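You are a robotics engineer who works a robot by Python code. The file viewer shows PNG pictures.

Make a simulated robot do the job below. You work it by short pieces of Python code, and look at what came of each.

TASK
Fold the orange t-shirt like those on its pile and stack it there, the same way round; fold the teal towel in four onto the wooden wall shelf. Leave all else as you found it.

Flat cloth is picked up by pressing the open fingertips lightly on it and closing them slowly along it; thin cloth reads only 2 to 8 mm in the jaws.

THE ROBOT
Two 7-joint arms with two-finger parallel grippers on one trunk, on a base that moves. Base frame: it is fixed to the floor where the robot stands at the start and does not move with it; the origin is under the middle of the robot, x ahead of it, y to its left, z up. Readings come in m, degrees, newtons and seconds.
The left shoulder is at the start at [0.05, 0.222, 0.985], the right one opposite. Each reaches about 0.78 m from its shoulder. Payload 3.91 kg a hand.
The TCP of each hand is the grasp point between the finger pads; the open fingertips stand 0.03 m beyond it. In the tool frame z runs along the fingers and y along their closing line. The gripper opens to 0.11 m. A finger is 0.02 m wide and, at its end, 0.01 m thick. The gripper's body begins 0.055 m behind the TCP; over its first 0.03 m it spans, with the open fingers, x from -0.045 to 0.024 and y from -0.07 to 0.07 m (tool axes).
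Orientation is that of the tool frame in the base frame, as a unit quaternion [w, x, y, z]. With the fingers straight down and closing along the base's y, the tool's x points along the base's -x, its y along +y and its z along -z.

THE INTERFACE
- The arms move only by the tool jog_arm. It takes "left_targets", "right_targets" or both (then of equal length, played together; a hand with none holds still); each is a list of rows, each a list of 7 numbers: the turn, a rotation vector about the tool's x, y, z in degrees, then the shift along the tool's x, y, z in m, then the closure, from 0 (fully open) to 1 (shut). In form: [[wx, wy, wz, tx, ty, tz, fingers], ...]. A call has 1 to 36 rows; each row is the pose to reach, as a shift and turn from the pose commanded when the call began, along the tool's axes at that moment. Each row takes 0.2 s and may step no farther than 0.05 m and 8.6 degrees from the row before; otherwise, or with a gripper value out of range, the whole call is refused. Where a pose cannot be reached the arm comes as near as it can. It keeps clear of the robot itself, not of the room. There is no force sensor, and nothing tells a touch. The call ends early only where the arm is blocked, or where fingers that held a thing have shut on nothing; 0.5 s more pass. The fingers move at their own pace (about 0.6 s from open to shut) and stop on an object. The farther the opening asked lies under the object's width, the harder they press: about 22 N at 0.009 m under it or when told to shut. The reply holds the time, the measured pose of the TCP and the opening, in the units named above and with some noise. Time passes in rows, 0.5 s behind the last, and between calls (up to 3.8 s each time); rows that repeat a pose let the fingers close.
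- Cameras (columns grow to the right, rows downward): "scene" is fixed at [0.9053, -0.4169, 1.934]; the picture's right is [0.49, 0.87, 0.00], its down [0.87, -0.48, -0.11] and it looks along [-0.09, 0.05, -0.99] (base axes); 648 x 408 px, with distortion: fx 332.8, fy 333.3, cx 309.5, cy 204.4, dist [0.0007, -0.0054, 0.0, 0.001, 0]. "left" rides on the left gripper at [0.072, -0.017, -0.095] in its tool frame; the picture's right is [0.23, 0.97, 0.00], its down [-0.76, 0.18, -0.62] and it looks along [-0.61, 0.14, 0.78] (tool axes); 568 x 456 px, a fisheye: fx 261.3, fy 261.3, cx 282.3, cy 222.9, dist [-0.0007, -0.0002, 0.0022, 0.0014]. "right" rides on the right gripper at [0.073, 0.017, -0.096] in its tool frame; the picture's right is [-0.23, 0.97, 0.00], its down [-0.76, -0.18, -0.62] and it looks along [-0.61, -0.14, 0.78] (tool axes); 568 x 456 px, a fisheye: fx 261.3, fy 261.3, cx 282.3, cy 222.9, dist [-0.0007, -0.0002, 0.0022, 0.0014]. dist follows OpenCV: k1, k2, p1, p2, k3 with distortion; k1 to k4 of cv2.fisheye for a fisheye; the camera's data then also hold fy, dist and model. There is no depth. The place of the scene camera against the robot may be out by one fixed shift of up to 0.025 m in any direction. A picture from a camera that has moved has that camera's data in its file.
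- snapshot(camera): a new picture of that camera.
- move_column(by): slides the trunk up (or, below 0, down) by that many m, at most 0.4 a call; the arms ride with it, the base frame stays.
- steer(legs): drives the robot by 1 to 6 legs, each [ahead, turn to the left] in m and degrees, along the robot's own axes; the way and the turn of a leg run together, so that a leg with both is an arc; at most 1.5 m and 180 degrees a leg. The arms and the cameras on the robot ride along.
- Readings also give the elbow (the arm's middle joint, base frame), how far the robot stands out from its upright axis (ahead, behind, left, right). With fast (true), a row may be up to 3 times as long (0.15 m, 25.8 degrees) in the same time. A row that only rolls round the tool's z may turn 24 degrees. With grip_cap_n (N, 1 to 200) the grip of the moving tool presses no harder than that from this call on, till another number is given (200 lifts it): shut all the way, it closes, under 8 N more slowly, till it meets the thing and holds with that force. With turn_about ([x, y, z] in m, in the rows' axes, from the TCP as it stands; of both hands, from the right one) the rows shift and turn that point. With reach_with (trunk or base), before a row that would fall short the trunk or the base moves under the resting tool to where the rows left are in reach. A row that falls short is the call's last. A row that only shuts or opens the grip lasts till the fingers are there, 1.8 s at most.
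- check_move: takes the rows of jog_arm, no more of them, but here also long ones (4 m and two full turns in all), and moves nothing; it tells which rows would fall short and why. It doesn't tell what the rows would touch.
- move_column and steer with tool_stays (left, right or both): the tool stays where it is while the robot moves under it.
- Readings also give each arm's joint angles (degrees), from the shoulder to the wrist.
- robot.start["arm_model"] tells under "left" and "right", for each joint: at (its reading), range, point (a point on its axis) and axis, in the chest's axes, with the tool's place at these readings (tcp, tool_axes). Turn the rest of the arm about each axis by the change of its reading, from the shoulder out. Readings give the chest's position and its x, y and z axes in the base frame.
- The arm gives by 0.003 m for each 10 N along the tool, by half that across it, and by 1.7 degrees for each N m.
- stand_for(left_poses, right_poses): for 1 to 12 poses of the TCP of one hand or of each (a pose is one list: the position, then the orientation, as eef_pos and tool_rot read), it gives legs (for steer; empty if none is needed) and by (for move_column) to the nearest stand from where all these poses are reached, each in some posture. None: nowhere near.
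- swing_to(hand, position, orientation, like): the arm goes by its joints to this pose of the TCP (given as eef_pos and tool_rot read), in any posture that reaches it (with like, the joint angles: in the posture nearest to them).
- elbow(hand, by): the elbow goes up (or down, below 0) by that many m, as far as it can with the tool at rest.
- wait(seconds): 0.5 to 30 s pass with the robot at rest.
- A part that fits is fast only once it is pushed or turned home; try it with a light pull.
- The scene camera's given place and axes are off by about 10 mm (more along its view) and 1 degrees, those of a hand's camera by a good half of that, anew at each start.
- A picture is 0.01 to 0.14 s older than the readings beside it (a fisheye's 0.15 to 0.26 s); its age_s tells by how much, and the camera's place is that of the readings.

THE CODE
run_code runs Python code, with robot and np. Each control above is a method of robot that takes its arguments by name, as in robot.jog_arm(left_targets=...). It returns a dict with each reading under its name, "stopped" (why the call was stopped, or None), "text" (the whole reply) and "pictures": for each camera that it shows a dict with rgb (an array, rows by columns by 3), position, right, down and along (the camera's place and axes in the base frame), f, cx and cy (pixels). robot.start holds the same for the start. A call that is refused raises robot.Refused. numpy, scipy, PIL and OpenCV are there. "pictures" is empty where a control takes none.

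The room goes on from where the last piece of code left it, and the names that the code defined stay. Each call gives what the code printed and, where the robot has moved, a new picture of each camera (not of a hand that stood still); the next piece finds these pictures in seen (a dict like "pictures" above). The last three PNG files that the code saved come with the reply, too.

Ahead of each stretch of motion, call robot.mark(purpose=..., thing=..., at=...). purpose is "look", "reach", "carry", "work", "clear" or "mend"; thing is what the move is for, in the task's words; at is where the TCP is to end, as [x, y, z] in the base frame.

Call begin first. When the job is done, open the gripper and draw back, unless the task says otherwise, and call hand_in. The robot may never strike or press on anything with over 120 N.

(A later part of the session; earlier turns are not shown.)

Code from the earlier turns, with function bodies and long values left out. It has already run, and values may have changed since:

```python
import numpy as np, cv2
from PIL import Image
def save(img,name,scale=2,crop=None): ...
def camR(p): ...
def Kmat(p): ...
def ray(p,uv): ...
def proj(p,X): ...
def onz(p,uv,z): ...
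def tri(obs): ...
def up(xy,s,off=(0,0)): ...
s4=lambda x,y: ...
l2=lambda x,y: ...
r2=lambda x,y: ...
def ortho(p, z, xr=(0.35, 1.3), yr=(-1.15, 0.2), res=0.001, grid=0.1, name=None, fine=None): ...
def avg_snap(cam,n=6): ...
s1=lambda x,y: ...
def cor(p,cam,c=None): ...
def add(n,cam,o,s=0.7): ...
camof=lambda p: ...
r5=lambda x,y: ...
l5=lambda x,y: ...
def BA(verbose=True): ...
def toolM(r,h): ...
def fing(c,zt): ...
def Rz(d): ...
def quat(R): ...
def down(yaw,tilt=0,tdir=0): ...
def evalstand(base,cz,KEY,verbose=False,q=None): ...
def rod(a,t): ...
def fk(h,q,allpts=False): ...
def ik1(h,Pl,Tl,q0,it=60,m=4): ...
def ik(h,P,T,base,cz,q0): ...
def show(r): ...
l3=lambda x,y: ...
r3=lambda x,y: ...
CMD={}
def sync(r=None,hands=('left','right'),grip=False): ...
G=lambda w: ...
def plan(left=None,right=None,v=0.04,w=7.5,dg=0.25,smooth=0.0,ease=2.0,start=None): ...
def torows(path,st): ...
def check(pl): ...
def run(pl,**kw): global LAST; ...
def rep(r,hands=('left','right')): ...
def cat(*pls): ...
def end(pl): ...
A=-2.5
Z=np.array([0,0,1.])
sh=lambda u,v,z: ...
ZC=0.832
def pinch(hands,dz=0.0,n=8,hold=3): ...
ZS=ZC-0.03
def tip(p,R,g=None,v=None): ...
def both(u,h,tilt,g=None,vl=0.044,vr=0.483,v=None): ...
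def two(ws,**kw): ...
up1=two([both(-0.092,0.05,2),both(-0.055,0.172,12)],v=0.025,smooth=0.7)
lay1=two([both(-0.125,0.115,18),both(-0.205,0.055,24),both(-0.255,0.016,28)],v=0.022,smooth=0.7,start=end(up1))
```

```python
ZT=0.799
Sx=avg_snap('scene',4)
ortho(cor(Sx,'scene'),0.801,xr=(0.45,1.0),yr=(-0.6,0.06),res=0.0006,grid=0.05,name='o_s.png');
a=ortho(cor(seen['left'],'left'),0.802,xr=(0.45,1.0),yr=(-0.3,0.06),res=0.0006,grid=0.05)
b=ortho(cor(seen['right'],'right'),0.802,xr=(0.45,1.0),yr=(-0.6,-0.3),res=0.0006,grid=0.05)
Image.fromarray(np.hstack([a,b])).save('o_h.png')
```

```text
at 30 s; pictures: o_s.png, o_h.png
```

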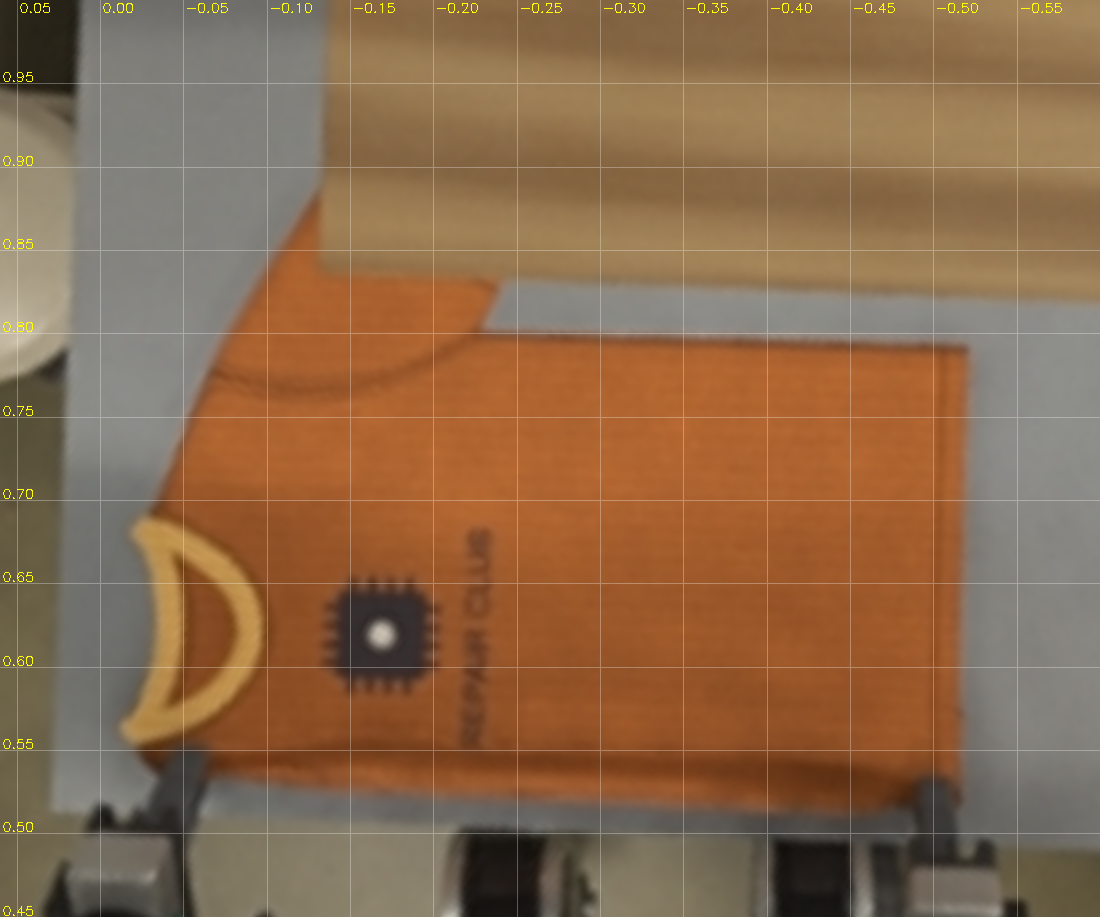

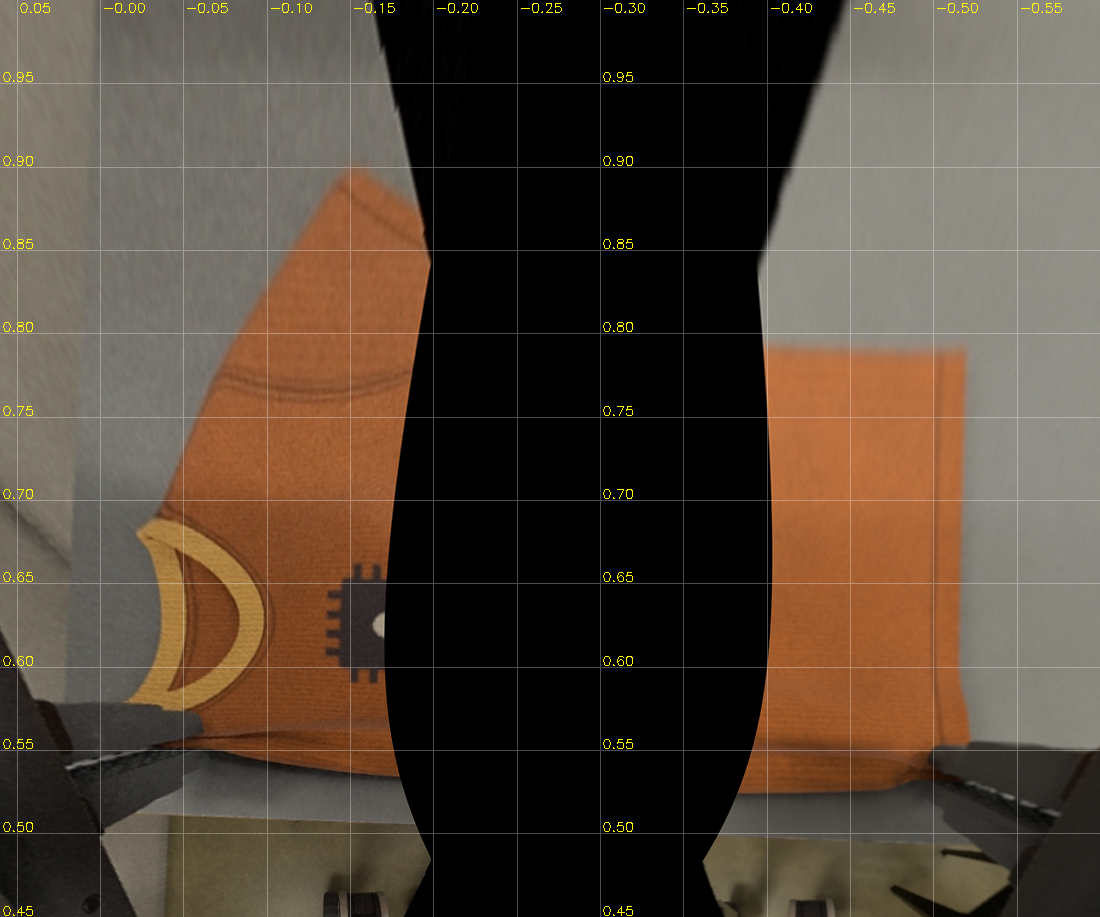

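```python
def release(hands,w=0.022,n=2):
    return {h:[(CMD[h][0],CMD[h][1],G(w))]*n for h in hands}
A=-2.0;eu=Rz(A)@[1,0,0];ev=Rz(A)@[0,-1,0];O=np.array([0.624,-0.017,0])
robot.mark(purpose='clear',thing='orange t-shirt',at=(CMD['left'][0]-0.04*CMD['left'][1][:,2]).tolist())
rel=release(('left','right'))
st=end(rel)
back=[tuple((st[h][0]-0.035*st[h][1][:,2],None,G(0.045),0.02) for h in('left','right'))]
mv=two(back+[both(-0.02,0.075,12,G(0.053),0.046,0.481),both(0.098,0.03,0,G(0.053),0.046,0.481)],v=0.04,smooth=0.6,start=st,ease=1.5)
pl=cat(rel,mv);check(pl)
r=run(pl)
Sx=avg_snap('scene',3)
ortho(cor(Sx,'scene'),0.803,xr=(0.45,1.0),yr=(-0.6,0.06),res=0.0006,grid=0.05,name='o_s.png');
```

```text
check 11 rows: every row is in reach
left at [ 0.7203 -0.0664  0.8619] err mm [-0.  -0.  -0.1] deg 0.11 w 0.0525 q [88, 39, -108, 76, -87, 70, -56] elb [0.4901, 0.079, 1.148]
right at [ 0.7051 -0.5003  0.8621] err mm [-0.1  0.8  0.1] deg 0.26 w 0.0528 q [90, 34, -111, 82, -87, 69, -40] elb [0.511, -0.688, 1.155]
t 32.9 chest [0.2002, -0.3181, 1.1634]
at 33 s; pictures: scene, right, left, o_s.png
```

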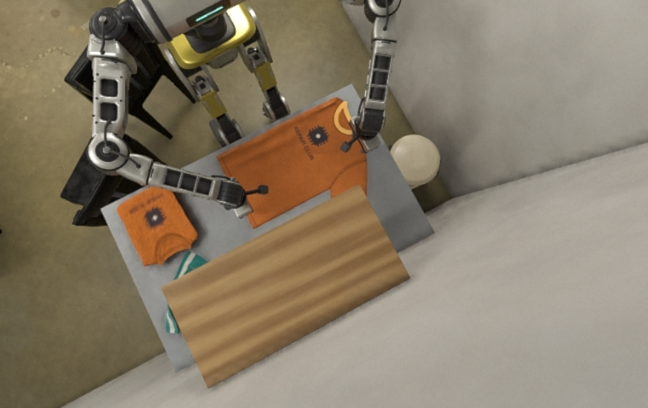

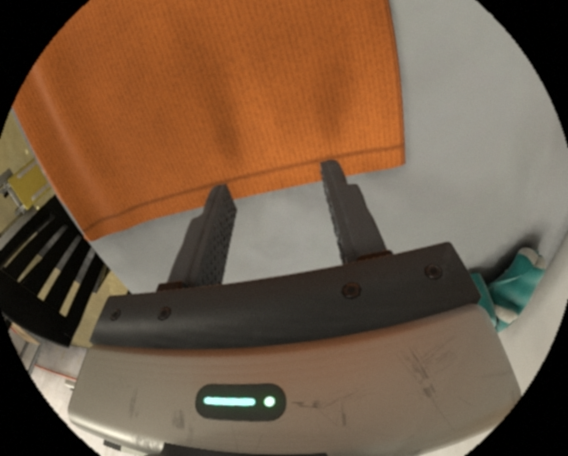

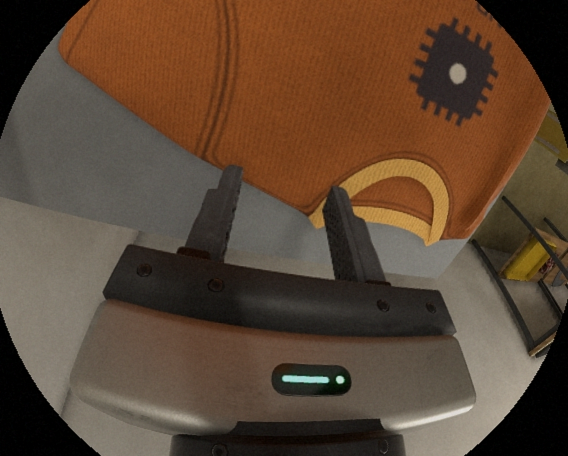

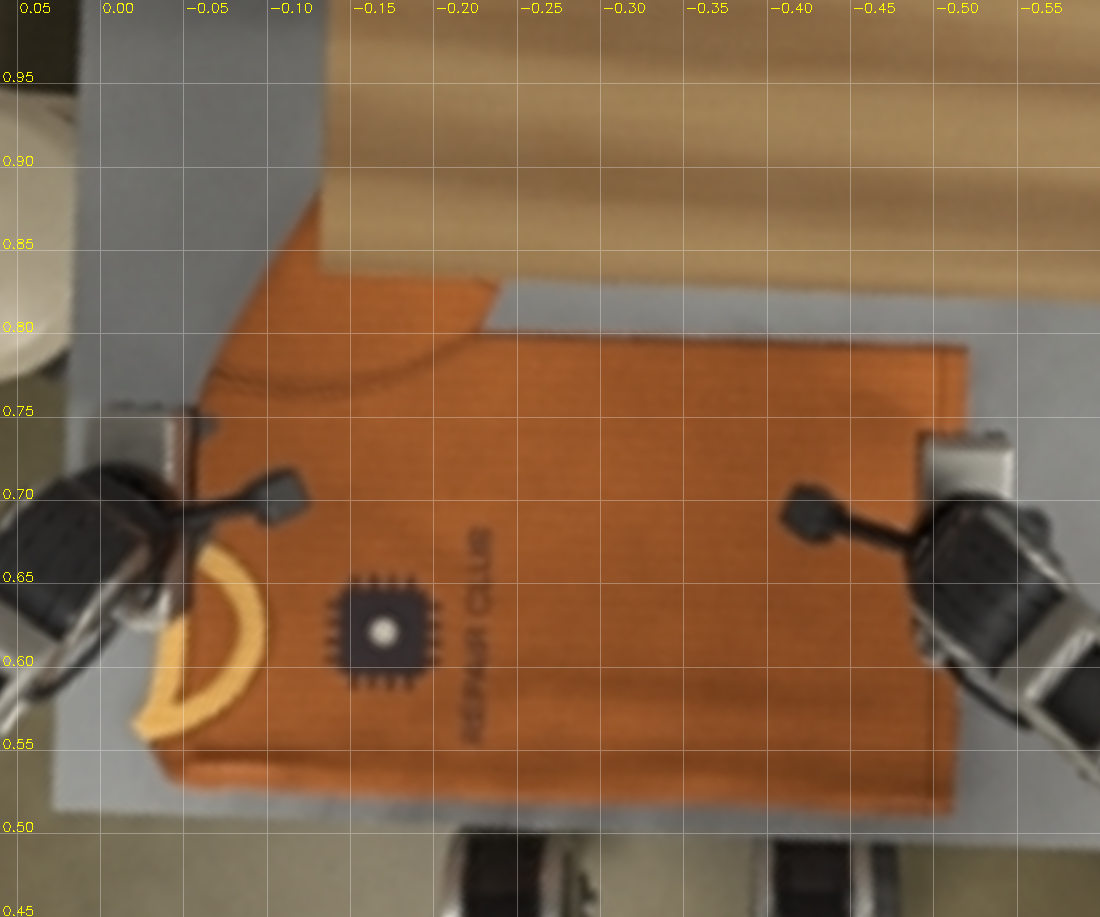

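```python
robot.mark(purpose='reach',thing='orange t-shirt',at=sh(0.1,0.046,0.83).tolist())
dn=two([both(0.101,-0.0025,0,None,0.047,0.481)],v=0.012,ease=1)
def pinch2(st,shift,n=8,hold=3,lag=0.0):
    "shift: dict hand->unit vector the TCP follows so that one finger stays put"
    pl={}
    for h,d in shift.items():
        p,R,g=st[h];w0=0.11*(1-g);L=[]
        for i in range(n+hold):
            f=min(1,(i+1)/n);w=w0*(1-f);fw=np.clip((i+1-lag)/n,0,1);ww=max(w0*(1-fw),0.005)
            L.append((p+np.array(d)*(w0-ww)/2,R,G(w)))
        pl[h]=L
    return pl
hold=lambda st,hands,n:{h:[st[h]]*n for h in hands}
st=end(dn)
pl=cat(dn,hold(st,('left','right'),1),pinch2(st,{'left':-eu,'right':-eu}))
r=run(pl)
```

```text
left at [ 0.7011 -0.0674  0.8324] err mm [ 1.8 -0.7  2.9] deg 0.42 w 0.006 q [85, 41, -110, 80, -90, 67, -53] elb [0.484, 0.086, 1.136]
right at [ 0.6858 -0.499   0.8328] err mm [1.6 1.4 3.3] deg 0.42 w 0.0078 q [87, 35, -113, 86, -91, 65, -36] elb [0.507, -0.692, 1.143]
t 41.4 chest [0.1998, -0.3181, 1.1634]
at 41 s; pictures: scene, right, left
```

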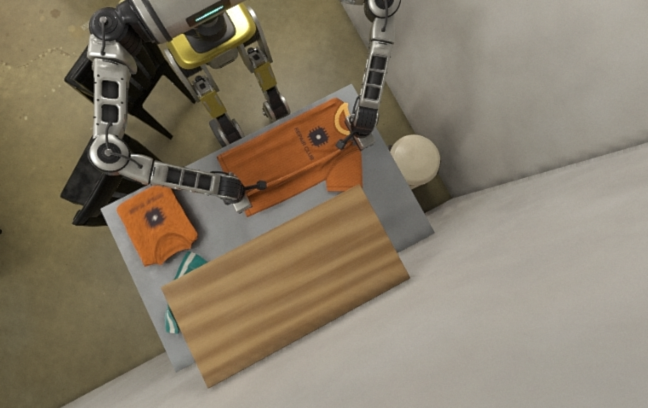

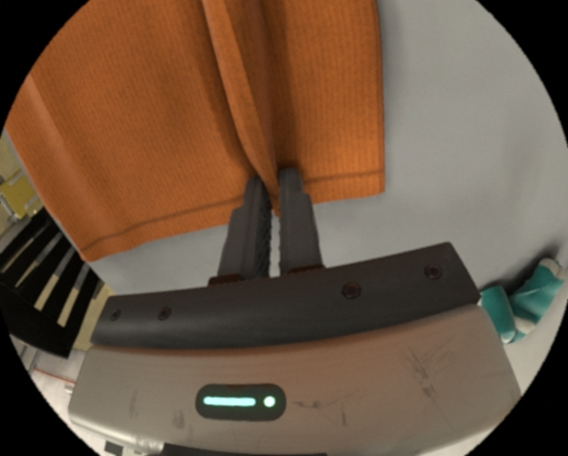

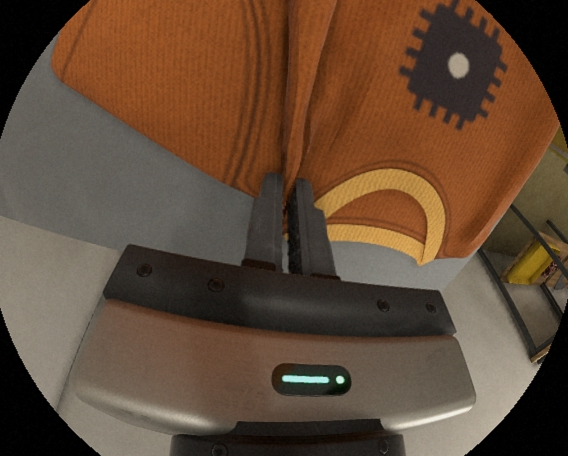

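```python
k=dict(vl=0.045,vr=0.483)
up2=two([both(0.04,0.055,0,**k),both(-0.025,0.125,0,**k),both(-0.068,0.172,0,**k)],v=0.025,smooth=0.7)
lay2=two([both(-0.015,0.118,-6,**k),both(0.045,0.06,-14,**k),both(0.083,0.015,-22,**k)],v=0.022,smooth=0.7,start=end(up2))
check(cat(up2,lay2))
robot.mark(purpose='work',thing='orange t-shirt',at=up2['left'][-1][0].tolist())
r=run(up2)
Sx=avg_snap('scene',3);save(Sx['rgb'],'s.png',6,(190,60,400,230))
```

```text
check 25 rows: every row is in reach
left at [ 0.5546 -0.0595  1.004 ] err mm [0.1 0.1 0. ] deg 0.31 w 0.006 q [109, 66, -105, 124, -83, 88, -36] elb [0.38, 0.169, 1.205]
right at [ 0.5394 -0.4969  1.0039] err mm [ 0.2  0.4 -0.1] deg 0.17 w 0.0042 q [111, 53, -107, 128, -80, 82, -15] elb [0.437, -0.765, 1.23]
t 44.3 chest [0.2004, -0.3181, 1.1646]
at 45 s; pictures: scene, right, left, s.png
```

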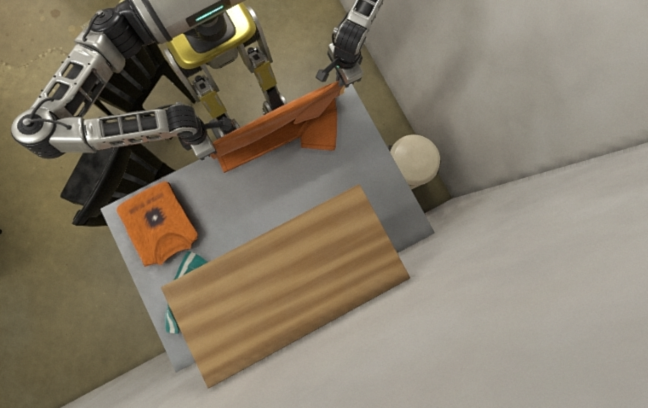

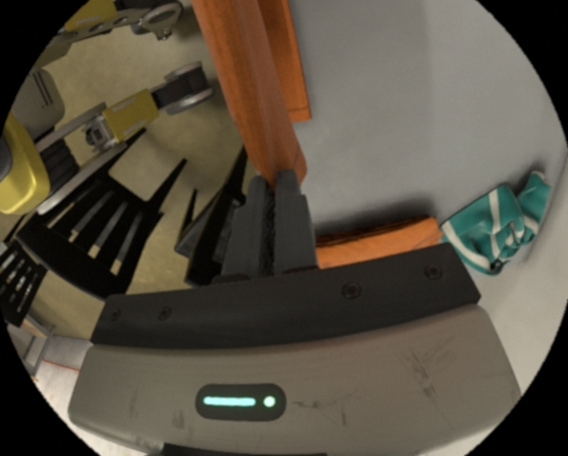

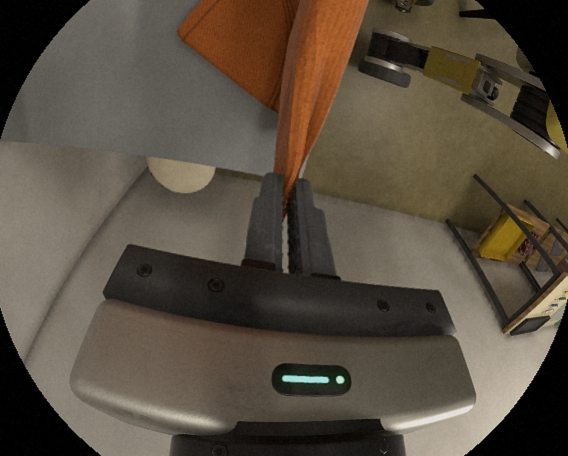

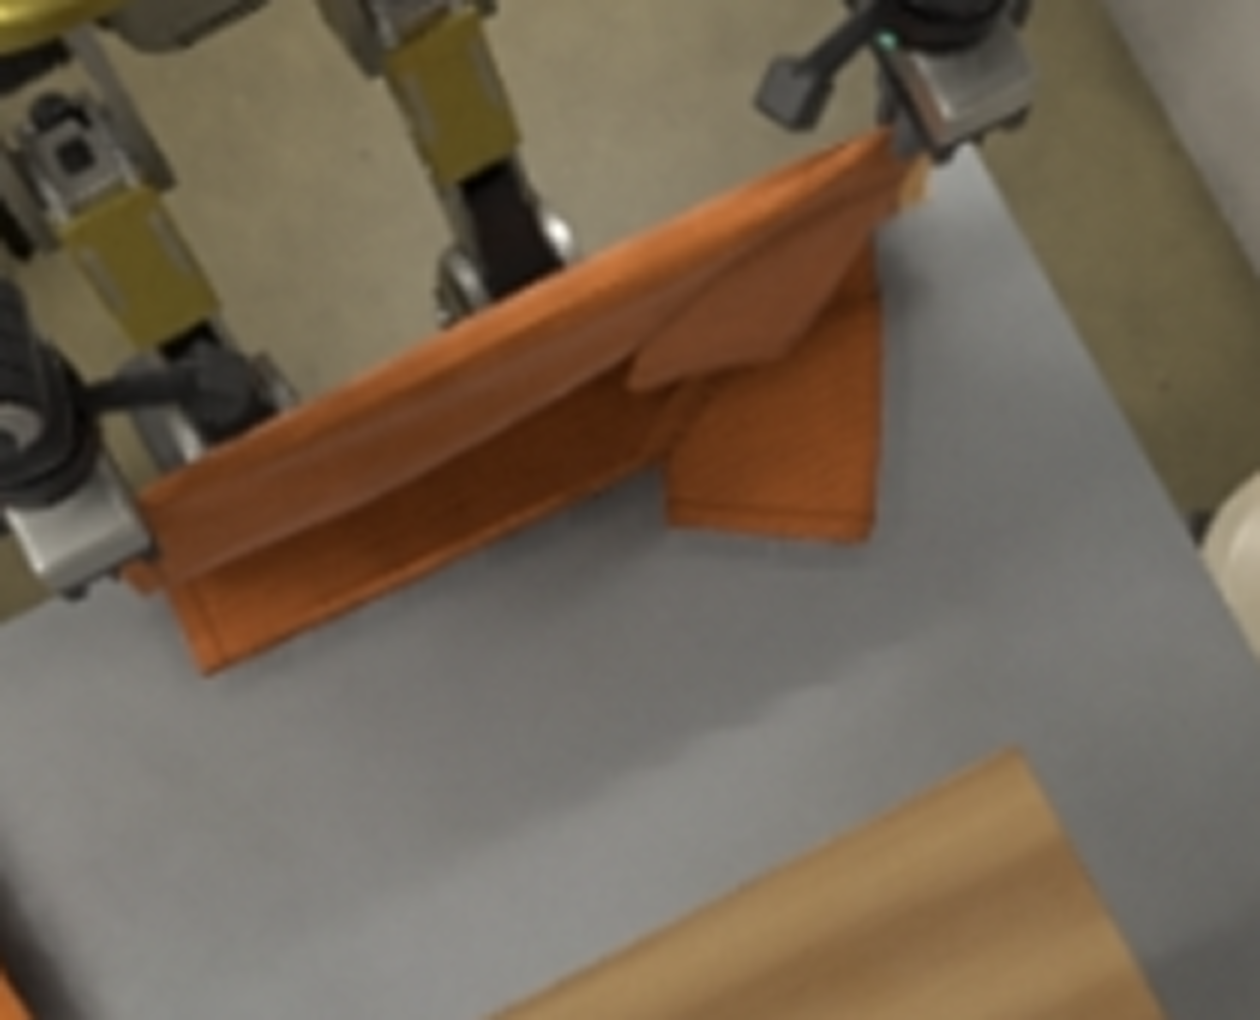

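```python
robot.mark(purpose='work',thing='orange t-shirt',at=lay2['left'][-1][0].tolist())
r=run(lay2)
Sx=avg_snap('scene',3)
ortho(cor(Sx,'scene'),0.806,xr=(0.45,0.9),yr=(-0.6,0.06),res=0.0006,grid=0.05,name='o_s.png');
```

```text
left at [ 0.7163 -0.0649  0.8447] err mm [-0.3  0.4 -0.1] deg 0.16 w 0.006 q [81, 23, -107, 44, -74, 91, -73] elb [0.525, 0.007, 1.117]
right at [ 0.7012 -0.5024  0.8446] err mm [-0.1  0.6 -0.2] deg 0.23 w 0.0042 q [83, 22, -109, 53, -70, 88, -59] elb [0.533, -0.63, 1.122]
t 47.8 chest [0.2004, -0.318, 1.1646]
at 48 s; pictures: scene, right, left, o_s.png
```

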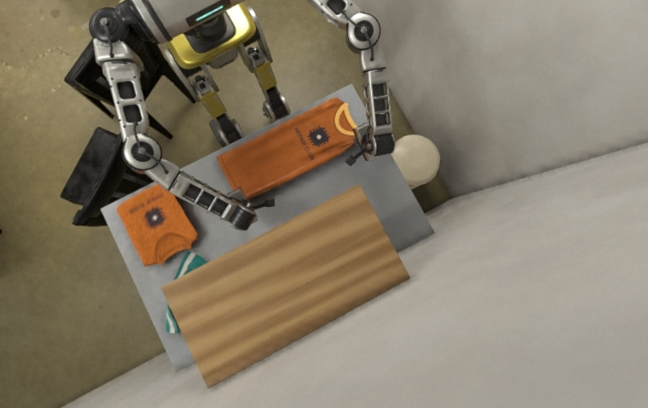

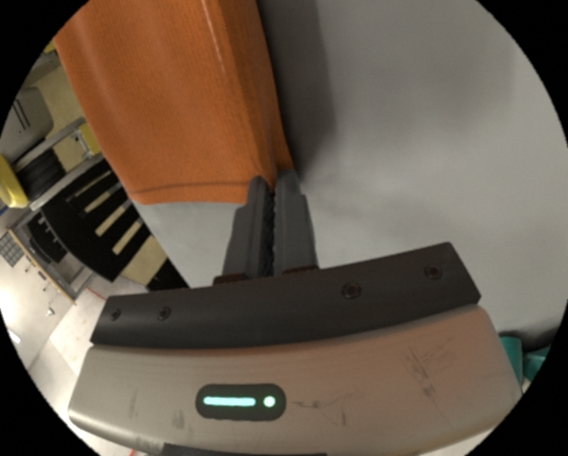

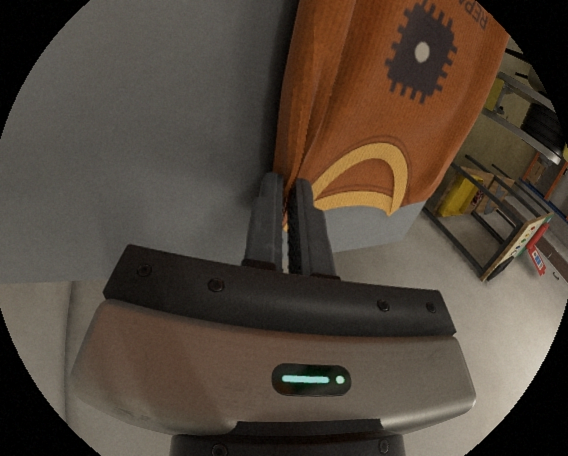

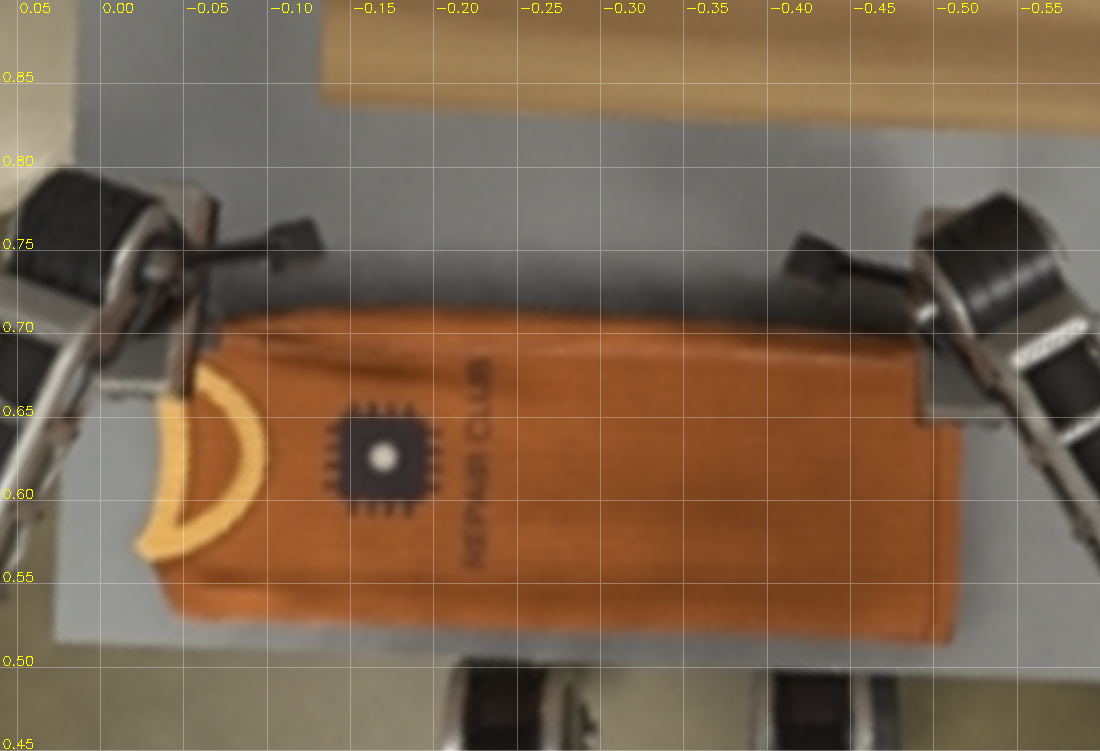

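```python
O=np.array([0.624,-0.020,0])
rel=release(('left','right'));st=end(rel)
back=[tuple((st[h][0]-0.035*st[h][1][:,2],None,G(0.045),0.02) for h in('left','right'))]
RG=down(A)
mv=two(back+[(tip(sh(-0.0,0.13,ZS+0.085),down(A-50),G(0.06)),tip(sh(0.095,0.40,ZS+0.085),down(A+50),G(0.06))),
             (tip(sh(-0.079,0.256,ZS+0.04),RG,G(0.064)),tip(sh(0.079,0.256,ZS+0.04),RG,G(0.064)))],v=0.04,w=8,smooth=0.8,start=st,ease=1.5)
pl=cat(rel,mv);check(pl)
# how the following lift and turn would do
def pair(c,yaw,tilt=0,half=0.08,g=None,v=None):
    "tips' midpoint c; yaw = azimuth from the left hand to the right hand; fingers tipped toward yaw+90"
    d=Rz(yaw)@[1,0,0];R=down(yaw,tilt,yaw+90);c=np.array(c,float)
    return tip(c-half*d,R,g,v),tip(c+half*d,R,g,v)
c0=sh(0,0.256,ZS)
t=two([pair(c0,A),pair(c0+[0,-0.01,0.24],A),pair((0.62,-0.30,1.10),-45)],start=end(pl))
check(cat(pl,t))
KEY2=[]
for n,c,tl in(('I',(0.735,-0.783,1.09),15),('I2',(0.64,-0.783,0.96),35),('J',(0.53,-0.783,0.86),50)):
    a,b=pair(c,-90,tl);KEY2.append((n,a[0],a[1],b[0],b[1]))
for base in[(0.25,-0.42,-42),(0.26,-0.385,-48),(0.273,-0.40,-48),(0.287,-0.415,-48),(0.26,-0.405,-55),(0.27,-0.42,-55),(0.24,-0.44,-40),(0.23,-0.43,-35)]:
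    print(base,evalstand(base,1.164,KEY2))
```

```text
check 18 rows: every row is in reach
check 33 rows: every row is in reach
(0.25, -0.42, -42) [('I', 'r', 0.012, 3)]
(0.26, -0.385, -48) [('I', 'r', 0.035, 10)]
(0.273, -0.4, -48) [('I', 'r', 0.02, 4)]
(0.287, -0.415, -48) [('I', 'r', 0.008, 2)]
(0.26, -0.405, -55) [('I', 'r', 0.037, 10)]
(0.27, -0.42, -55) [('I', 'r', 0.03, 8)]
(0.24, -0.44, -40) [('I', 'r', 0.008, 2)]
(0.23, -0.43, -35) [('I', 'r', 0.004, 1)]
at 48 s; pictures: scene
```

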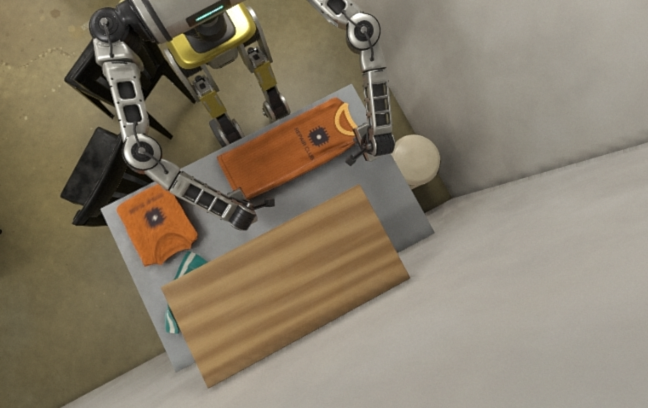

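```python
robot.mark(purpose='reach',thing='orange t-shirt',at=pl['left'][-1][0].tolist())
r=run(pl)
Sx=avg_snap('scene',3)
ortho(cor(Sx,'scene'),0.806,xr=(0.45,0.9),yr=(-0.6,0.06),res=0.0006,grid=0.05,name='o_s.png');
a=ortho(cor(seen['left'],'left'),0.806,xr=(0.45,0.8),yr=(-0.6,0.06),res=0.0006,grid=0.05)
b=ortho(cor(seen['right'],'right'),0.806,xr=(0.45,0.8),yr=(-0.6,0.06),res=0.0006,grid=0.05)
Image.fromarray(np.vstack([a,b])).save('o_h.png')
```

```text
left at [ 0.5364 -0.2732  0.8717] err mm [ 0.3 -0.1 -0.3] deg 0.37 w 0.0633 q [92, 21, -113, 114, -97, 69, 92] elb [0.534, -0.006, 1.168]
right at [ 0.6938 -0.2775  0.8715] err mm [-0.2  1.1 -0.5] deg 0.37 w 0.0633 q [91, -3, -116, 61, -76, 69, 63] elb [0.548, -0.505, 1.162]
t 52.1 chest [0.2004, -0.318, 1.1636]
at 52 s; pictures: scene, right, left, o_s.png, o_h.png
```

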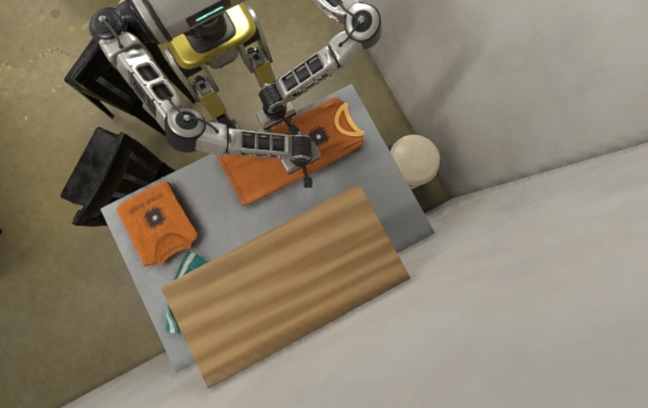

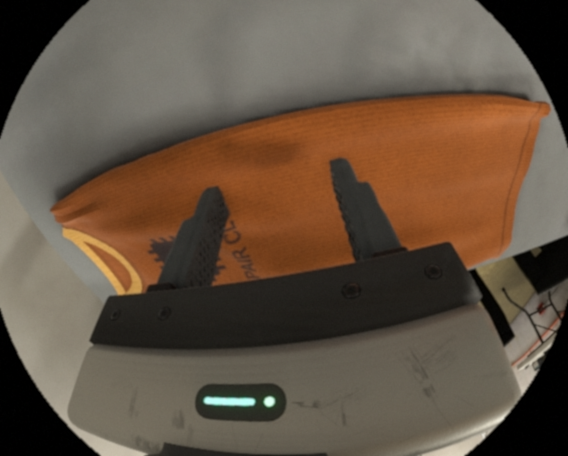

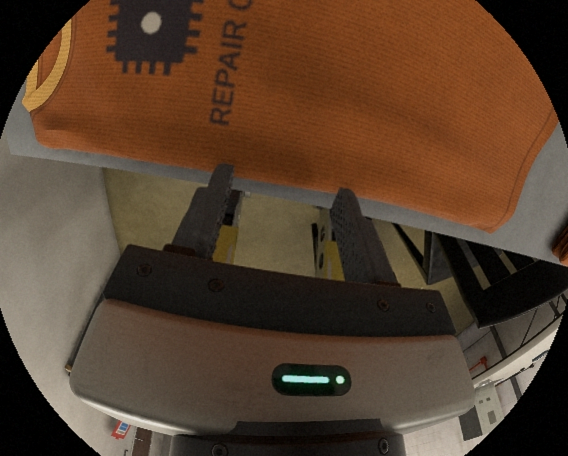

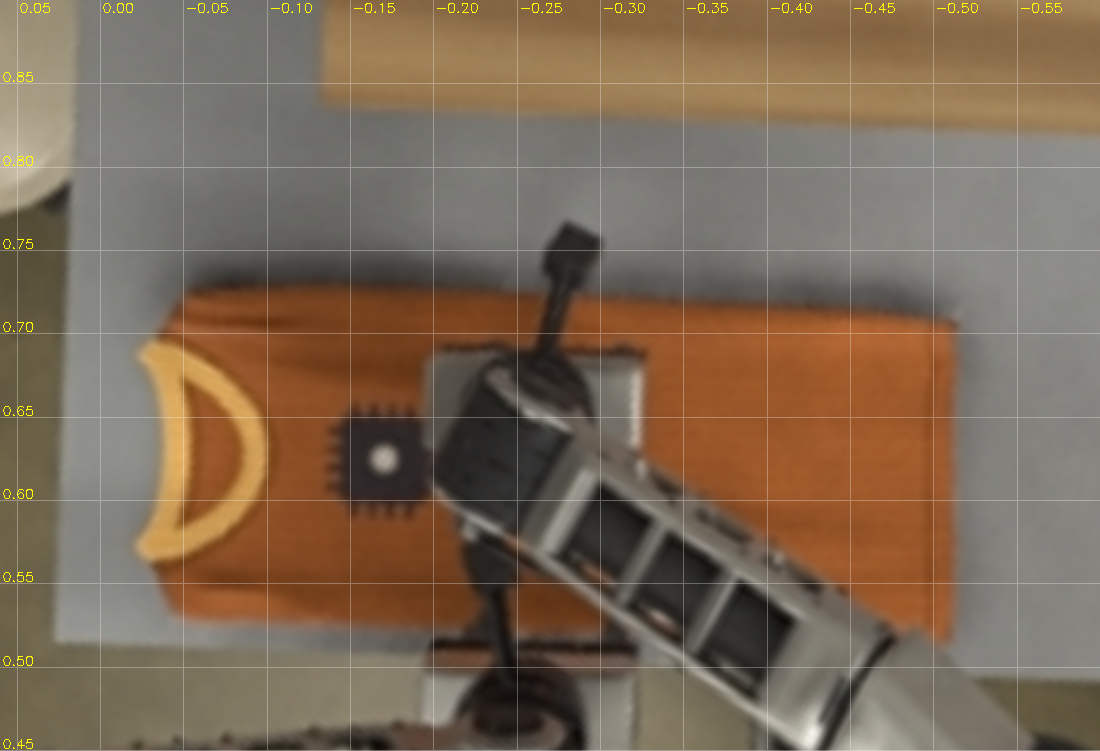

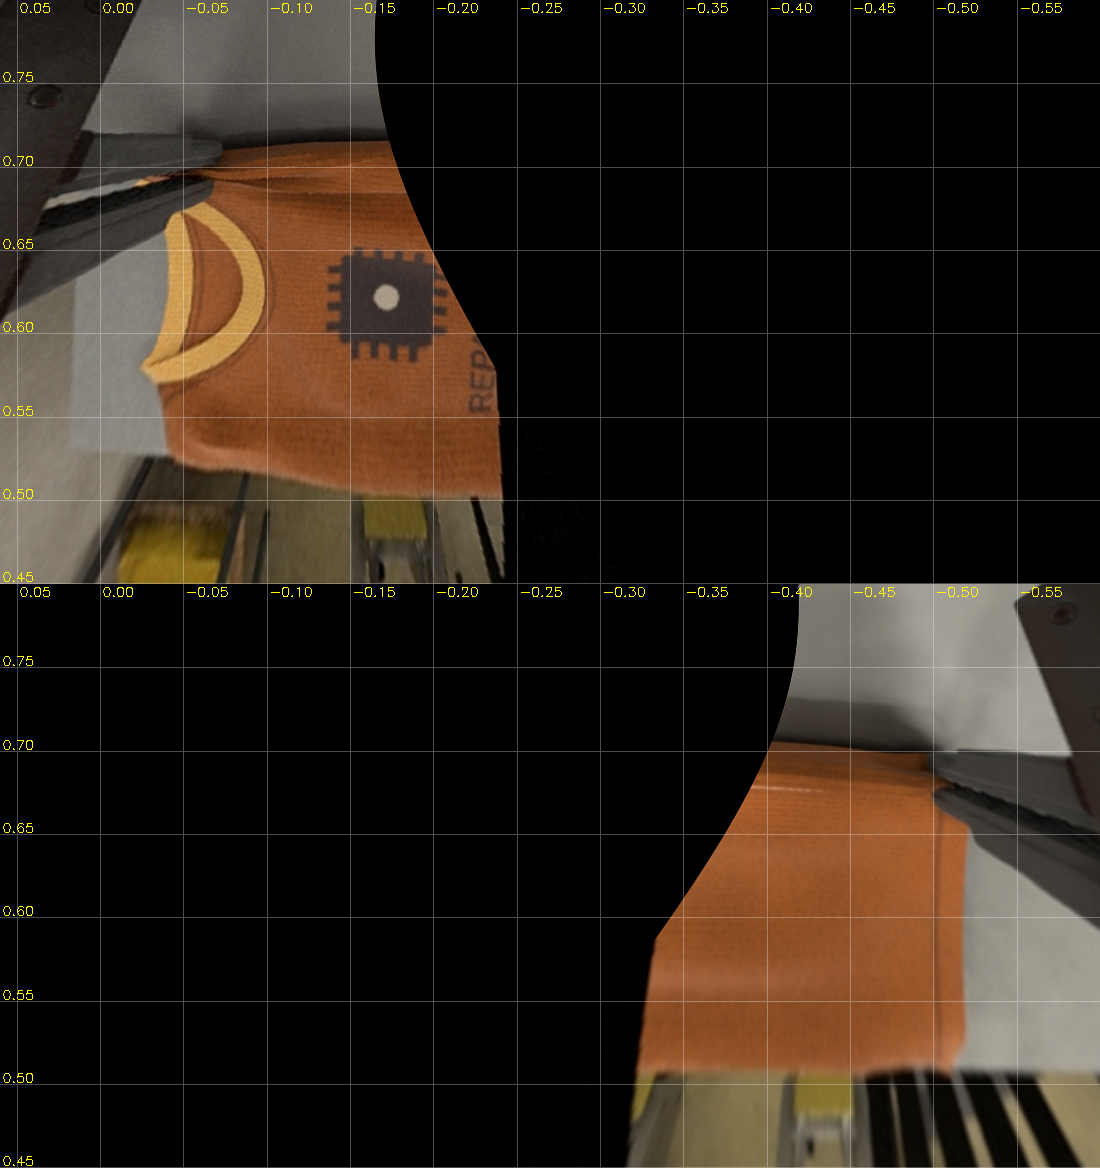

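```python
c0=np.array([0.6228,-0.2745,ZS])
robot.mark(purpose='reach',thing='orange t-shirt',at=[0.545,-0.272,0.833])
dn=two([pair(c0+Z*0.015,A,half=0.078,v=0.02),pair(c0-Z*0.001,A,half=0.078,v=0.01)],ease=1)
st=end(dn)
pl=cat(dn,hold(st,('left','right'),1),pinch2(st,{'left':0*eu,'right':0*eu},n=10))
r=run(pl)
```

```text
left at [ 0.545  -0.2724  0.8347] err mm [ 0.2 -0.6  3.7] deg 0.40 w 0.009 q [88, 20, -115, 109, -101, 66, 90] elb [0.534, -0.009, 1.144]
right at [ 0.7014 -0.2765  0.8344] err mm [0.6 0.7 3.4] deg 0.24 w 0.0087 q [86, -6, -117, 54, -77, 66, 60] elb [0.545, -0.492, 1.135]
t 61.6 chest [0.1994, -0.3183, 1.1637]
at 62 s; pictures: scene, right, left
```

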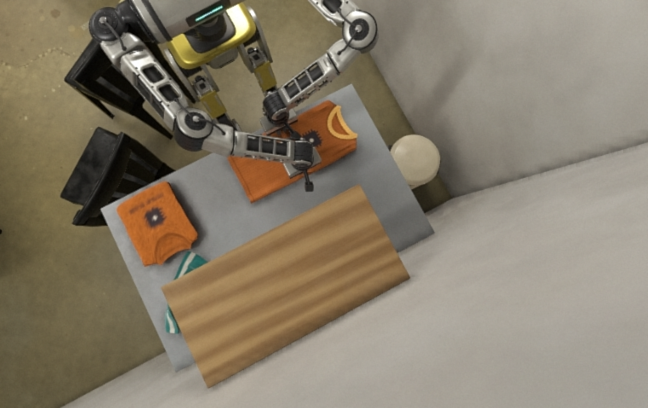

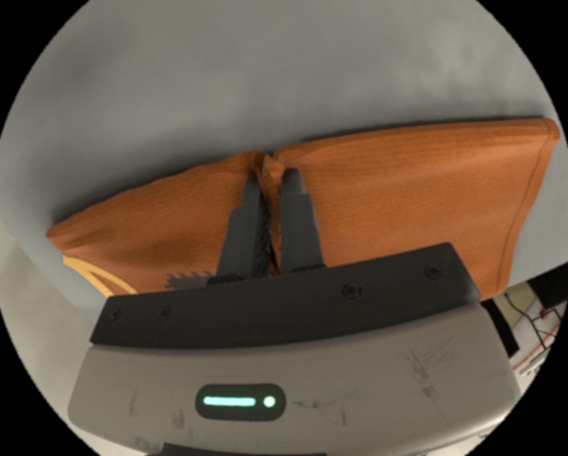

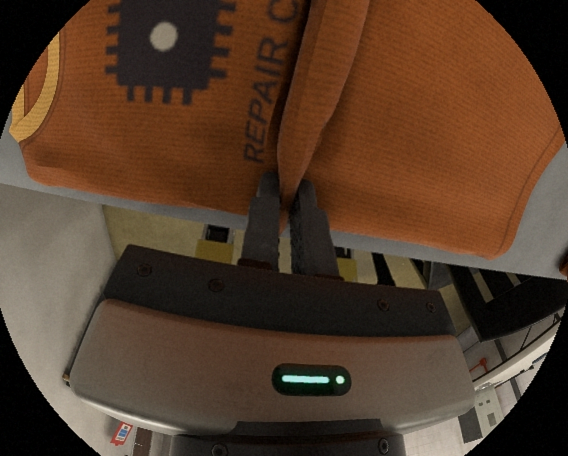

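```python
HALF=0.0785
lift=two([pair(c0+[0,0,0.10],A,half=HALF),pair(c0+[0,-0.005,0.22],A,half=HALF),pair((0.62,-0.30,1.10),-25,half=HALF)],v=0.025,w=4,smooth=1.0)
check(lift)
robot.mark(purpose='carry',thing='orange t-shirt',at=lift['left'][-1][0].tolist())
r=run(lift)
Sx=avg_snap('scene',3);save(Sx['rgb'],'s.png',6,(170,40,400,230))
```

```text
check 17 rows: every row is in reach
left at [ 0.5494 -0.2668  1.1305] err mm [0.5 0.  0.5] deg 0.12 w 0.0075 q [114, 25, -86, 107, -65, 96, 59] elb [0.501, 0.015, 1.28]
right at [ 0.691  -0.3329  1.1305] err mm [-0.1  0.3  0.5] deg 0.23 w 0.0084 q [118, 9, -104, 67, -62, 92, 82] elb [0.518, -0.563, 1.297]
t 65.3 chest [0.2004, -0.3181, 1.1641]
at 66 s; pictures: scene, right, left, s.png
```

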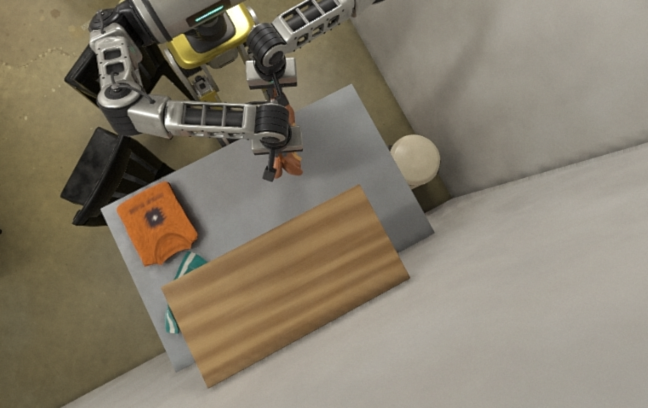

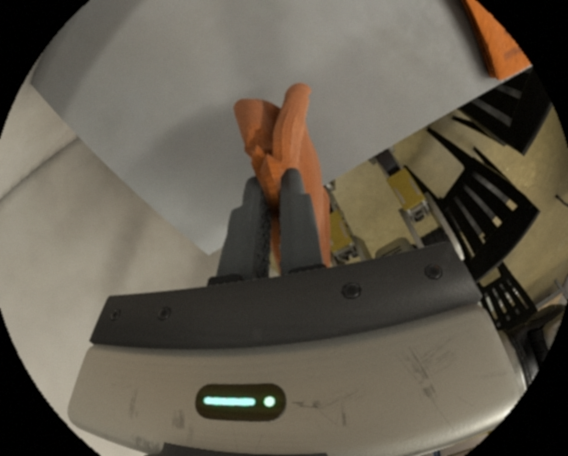

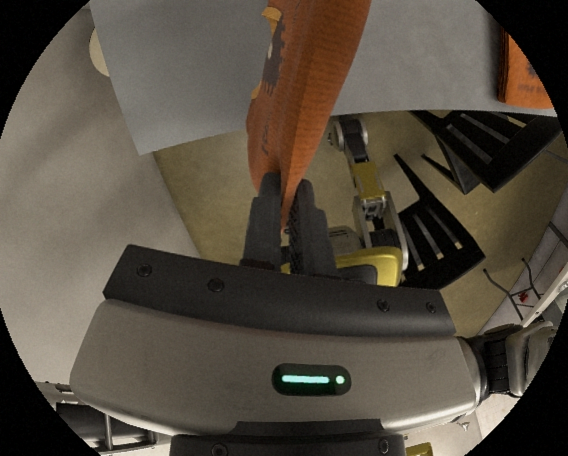

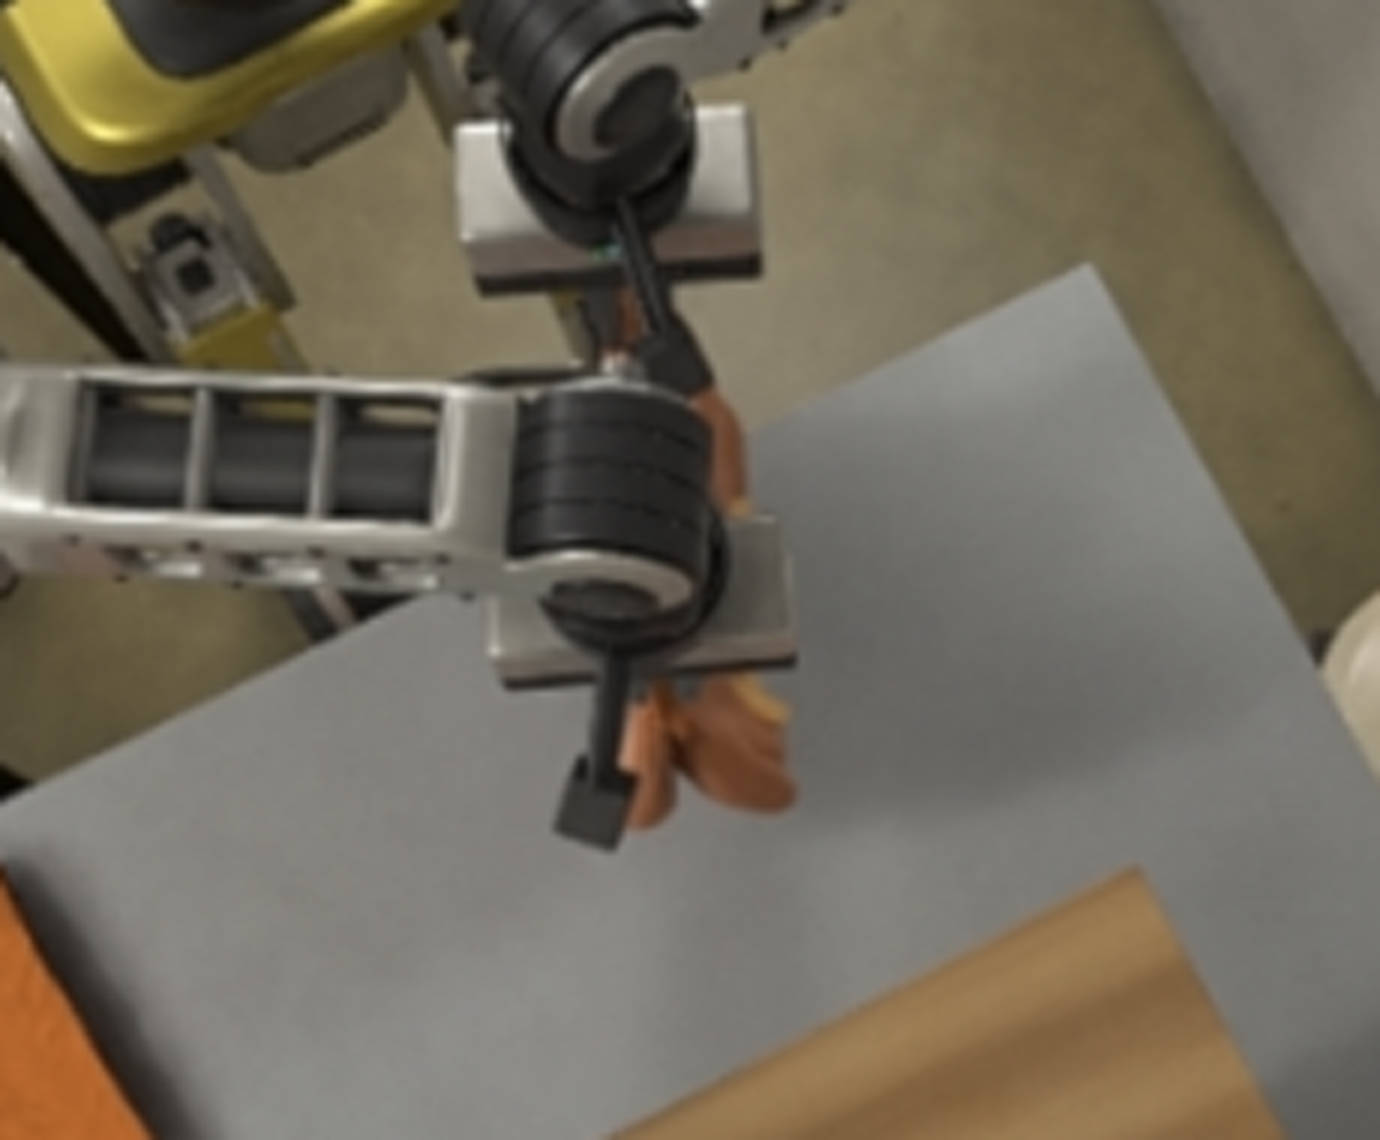

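```python
Lx=avg_snap('left',3);Rx=avg_snap('right',3)
def wire(p,pts,im,s,off,col):
    u=(proj(p,np.array(pts))-off+.5)*s-.5
    cv2.polylines(im,[u.round().astype(np.int32)],False,col,1)
def crop(p,c,s,gam=0.7): return np.ascontiguousarray(cv2.resize((255*(p['rgb'][c[1]:c[3],c[0]:c[2]]/255.)**gam).astype(np.uint8),None,fx=s,fy=s,interpolation=cv2.INTER_CUBIC))
a=crop(Lx,(300,90,500,310),4);b=crop(Sx,(150,0,310,150),5)
Image.fromarray(a).save('a.png');Image.fromarray(b).save('b.png')
ZP=0.832;YP=-0.783
PATH=[((0.745,YP,ZP+0.24),25),((0.715,YP,ZP+0.20),29),((0.625,YP,ZP+0.125),40),((0.565,YP,ZP+0.06),48),((0.53,YP,ZP+0.025),54)]
KEY2=[]
for i,(c,tl) in enumerate(PATH):
    a,b=pair(c,-90,tl,HALF);KEY2.append((i,a[0],a[1],b[0],b[1]))
for x in(0.2,0.23,0.26):
  for y in(-0.40,-0.43,-0.46):
    for hd in(-30,-38,-46):
        print((x,y,hd),evalstand((x,y,hd),1.164,KEY2))
```

```text
(0.2, -0.4, -30) [(4, 'l', 0.005, 2)]
(0.2, -0.4, -38) [(0, 'r', 0.018, 4)]
(0.2, -0.4, -46) [(0, 'r', 0.048, 5), (1, 'r', 0.008, 2)]
(0.2, -0.43, -30) []
(0.2, -0.43, -38) [(0, 'r', 0.009, 2)]
(0.2, -0.43, -46) [(0, 'r', 0.053, 2)]
(0.2, -0.46, -30) []
(0.2, -0.46, -38) [(0, 'r', 0.003, 1)]
(0.2, -0.46, -46) [(0, 'r', 0.021, 5)]
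(0.23, -0.4, -30) [(4, 'l', 0.013, 5)]
(0.23, -0.4, -38) [(4, 'l', 0.002, 1)]
(0.23, -0.4, -46) [(0, 'r', 0.049, 13)]
(0.23, -0.43, -30) [(4, 'l', 0.008, 3)]
(0.23, -0.43, -38) []
(0.23, -0.43, -46) [(0, 'r', 0.011, 3)]
(0.23, -0.46, -30) [(4, 'l', 0.004, 2)]
(0.23, -0.46, -38) []
(0.23, -0.46, -46) [(0, 'r', 0.005, 1)]
(0.26, -0.4, -30) [(3, 'l', 0.008, 3), (4, 'l', 0.021, 9)]
(0.26, -0.4, -38) [(4, 'l', 0.011, 4)]
(0.26, -0.4, -46) [(0, 'r', 0.004, 1)]
(0.26, -0.43, -30) [(4, 'l', 0.017, 7)]
(0.26, -0.43, -38) [(4, 'l', 0.007, 3)]
(0.26, -0.43, -46) []
(0.26, -0.46, -30) [(4, 'l', 0.013, 5)]
(0.26, -0.46, -38) [(4, 'l', 0.004, 2)]
(0.26, -0.46, -46) []
at 67 s; pictures: a.png, b.png
```

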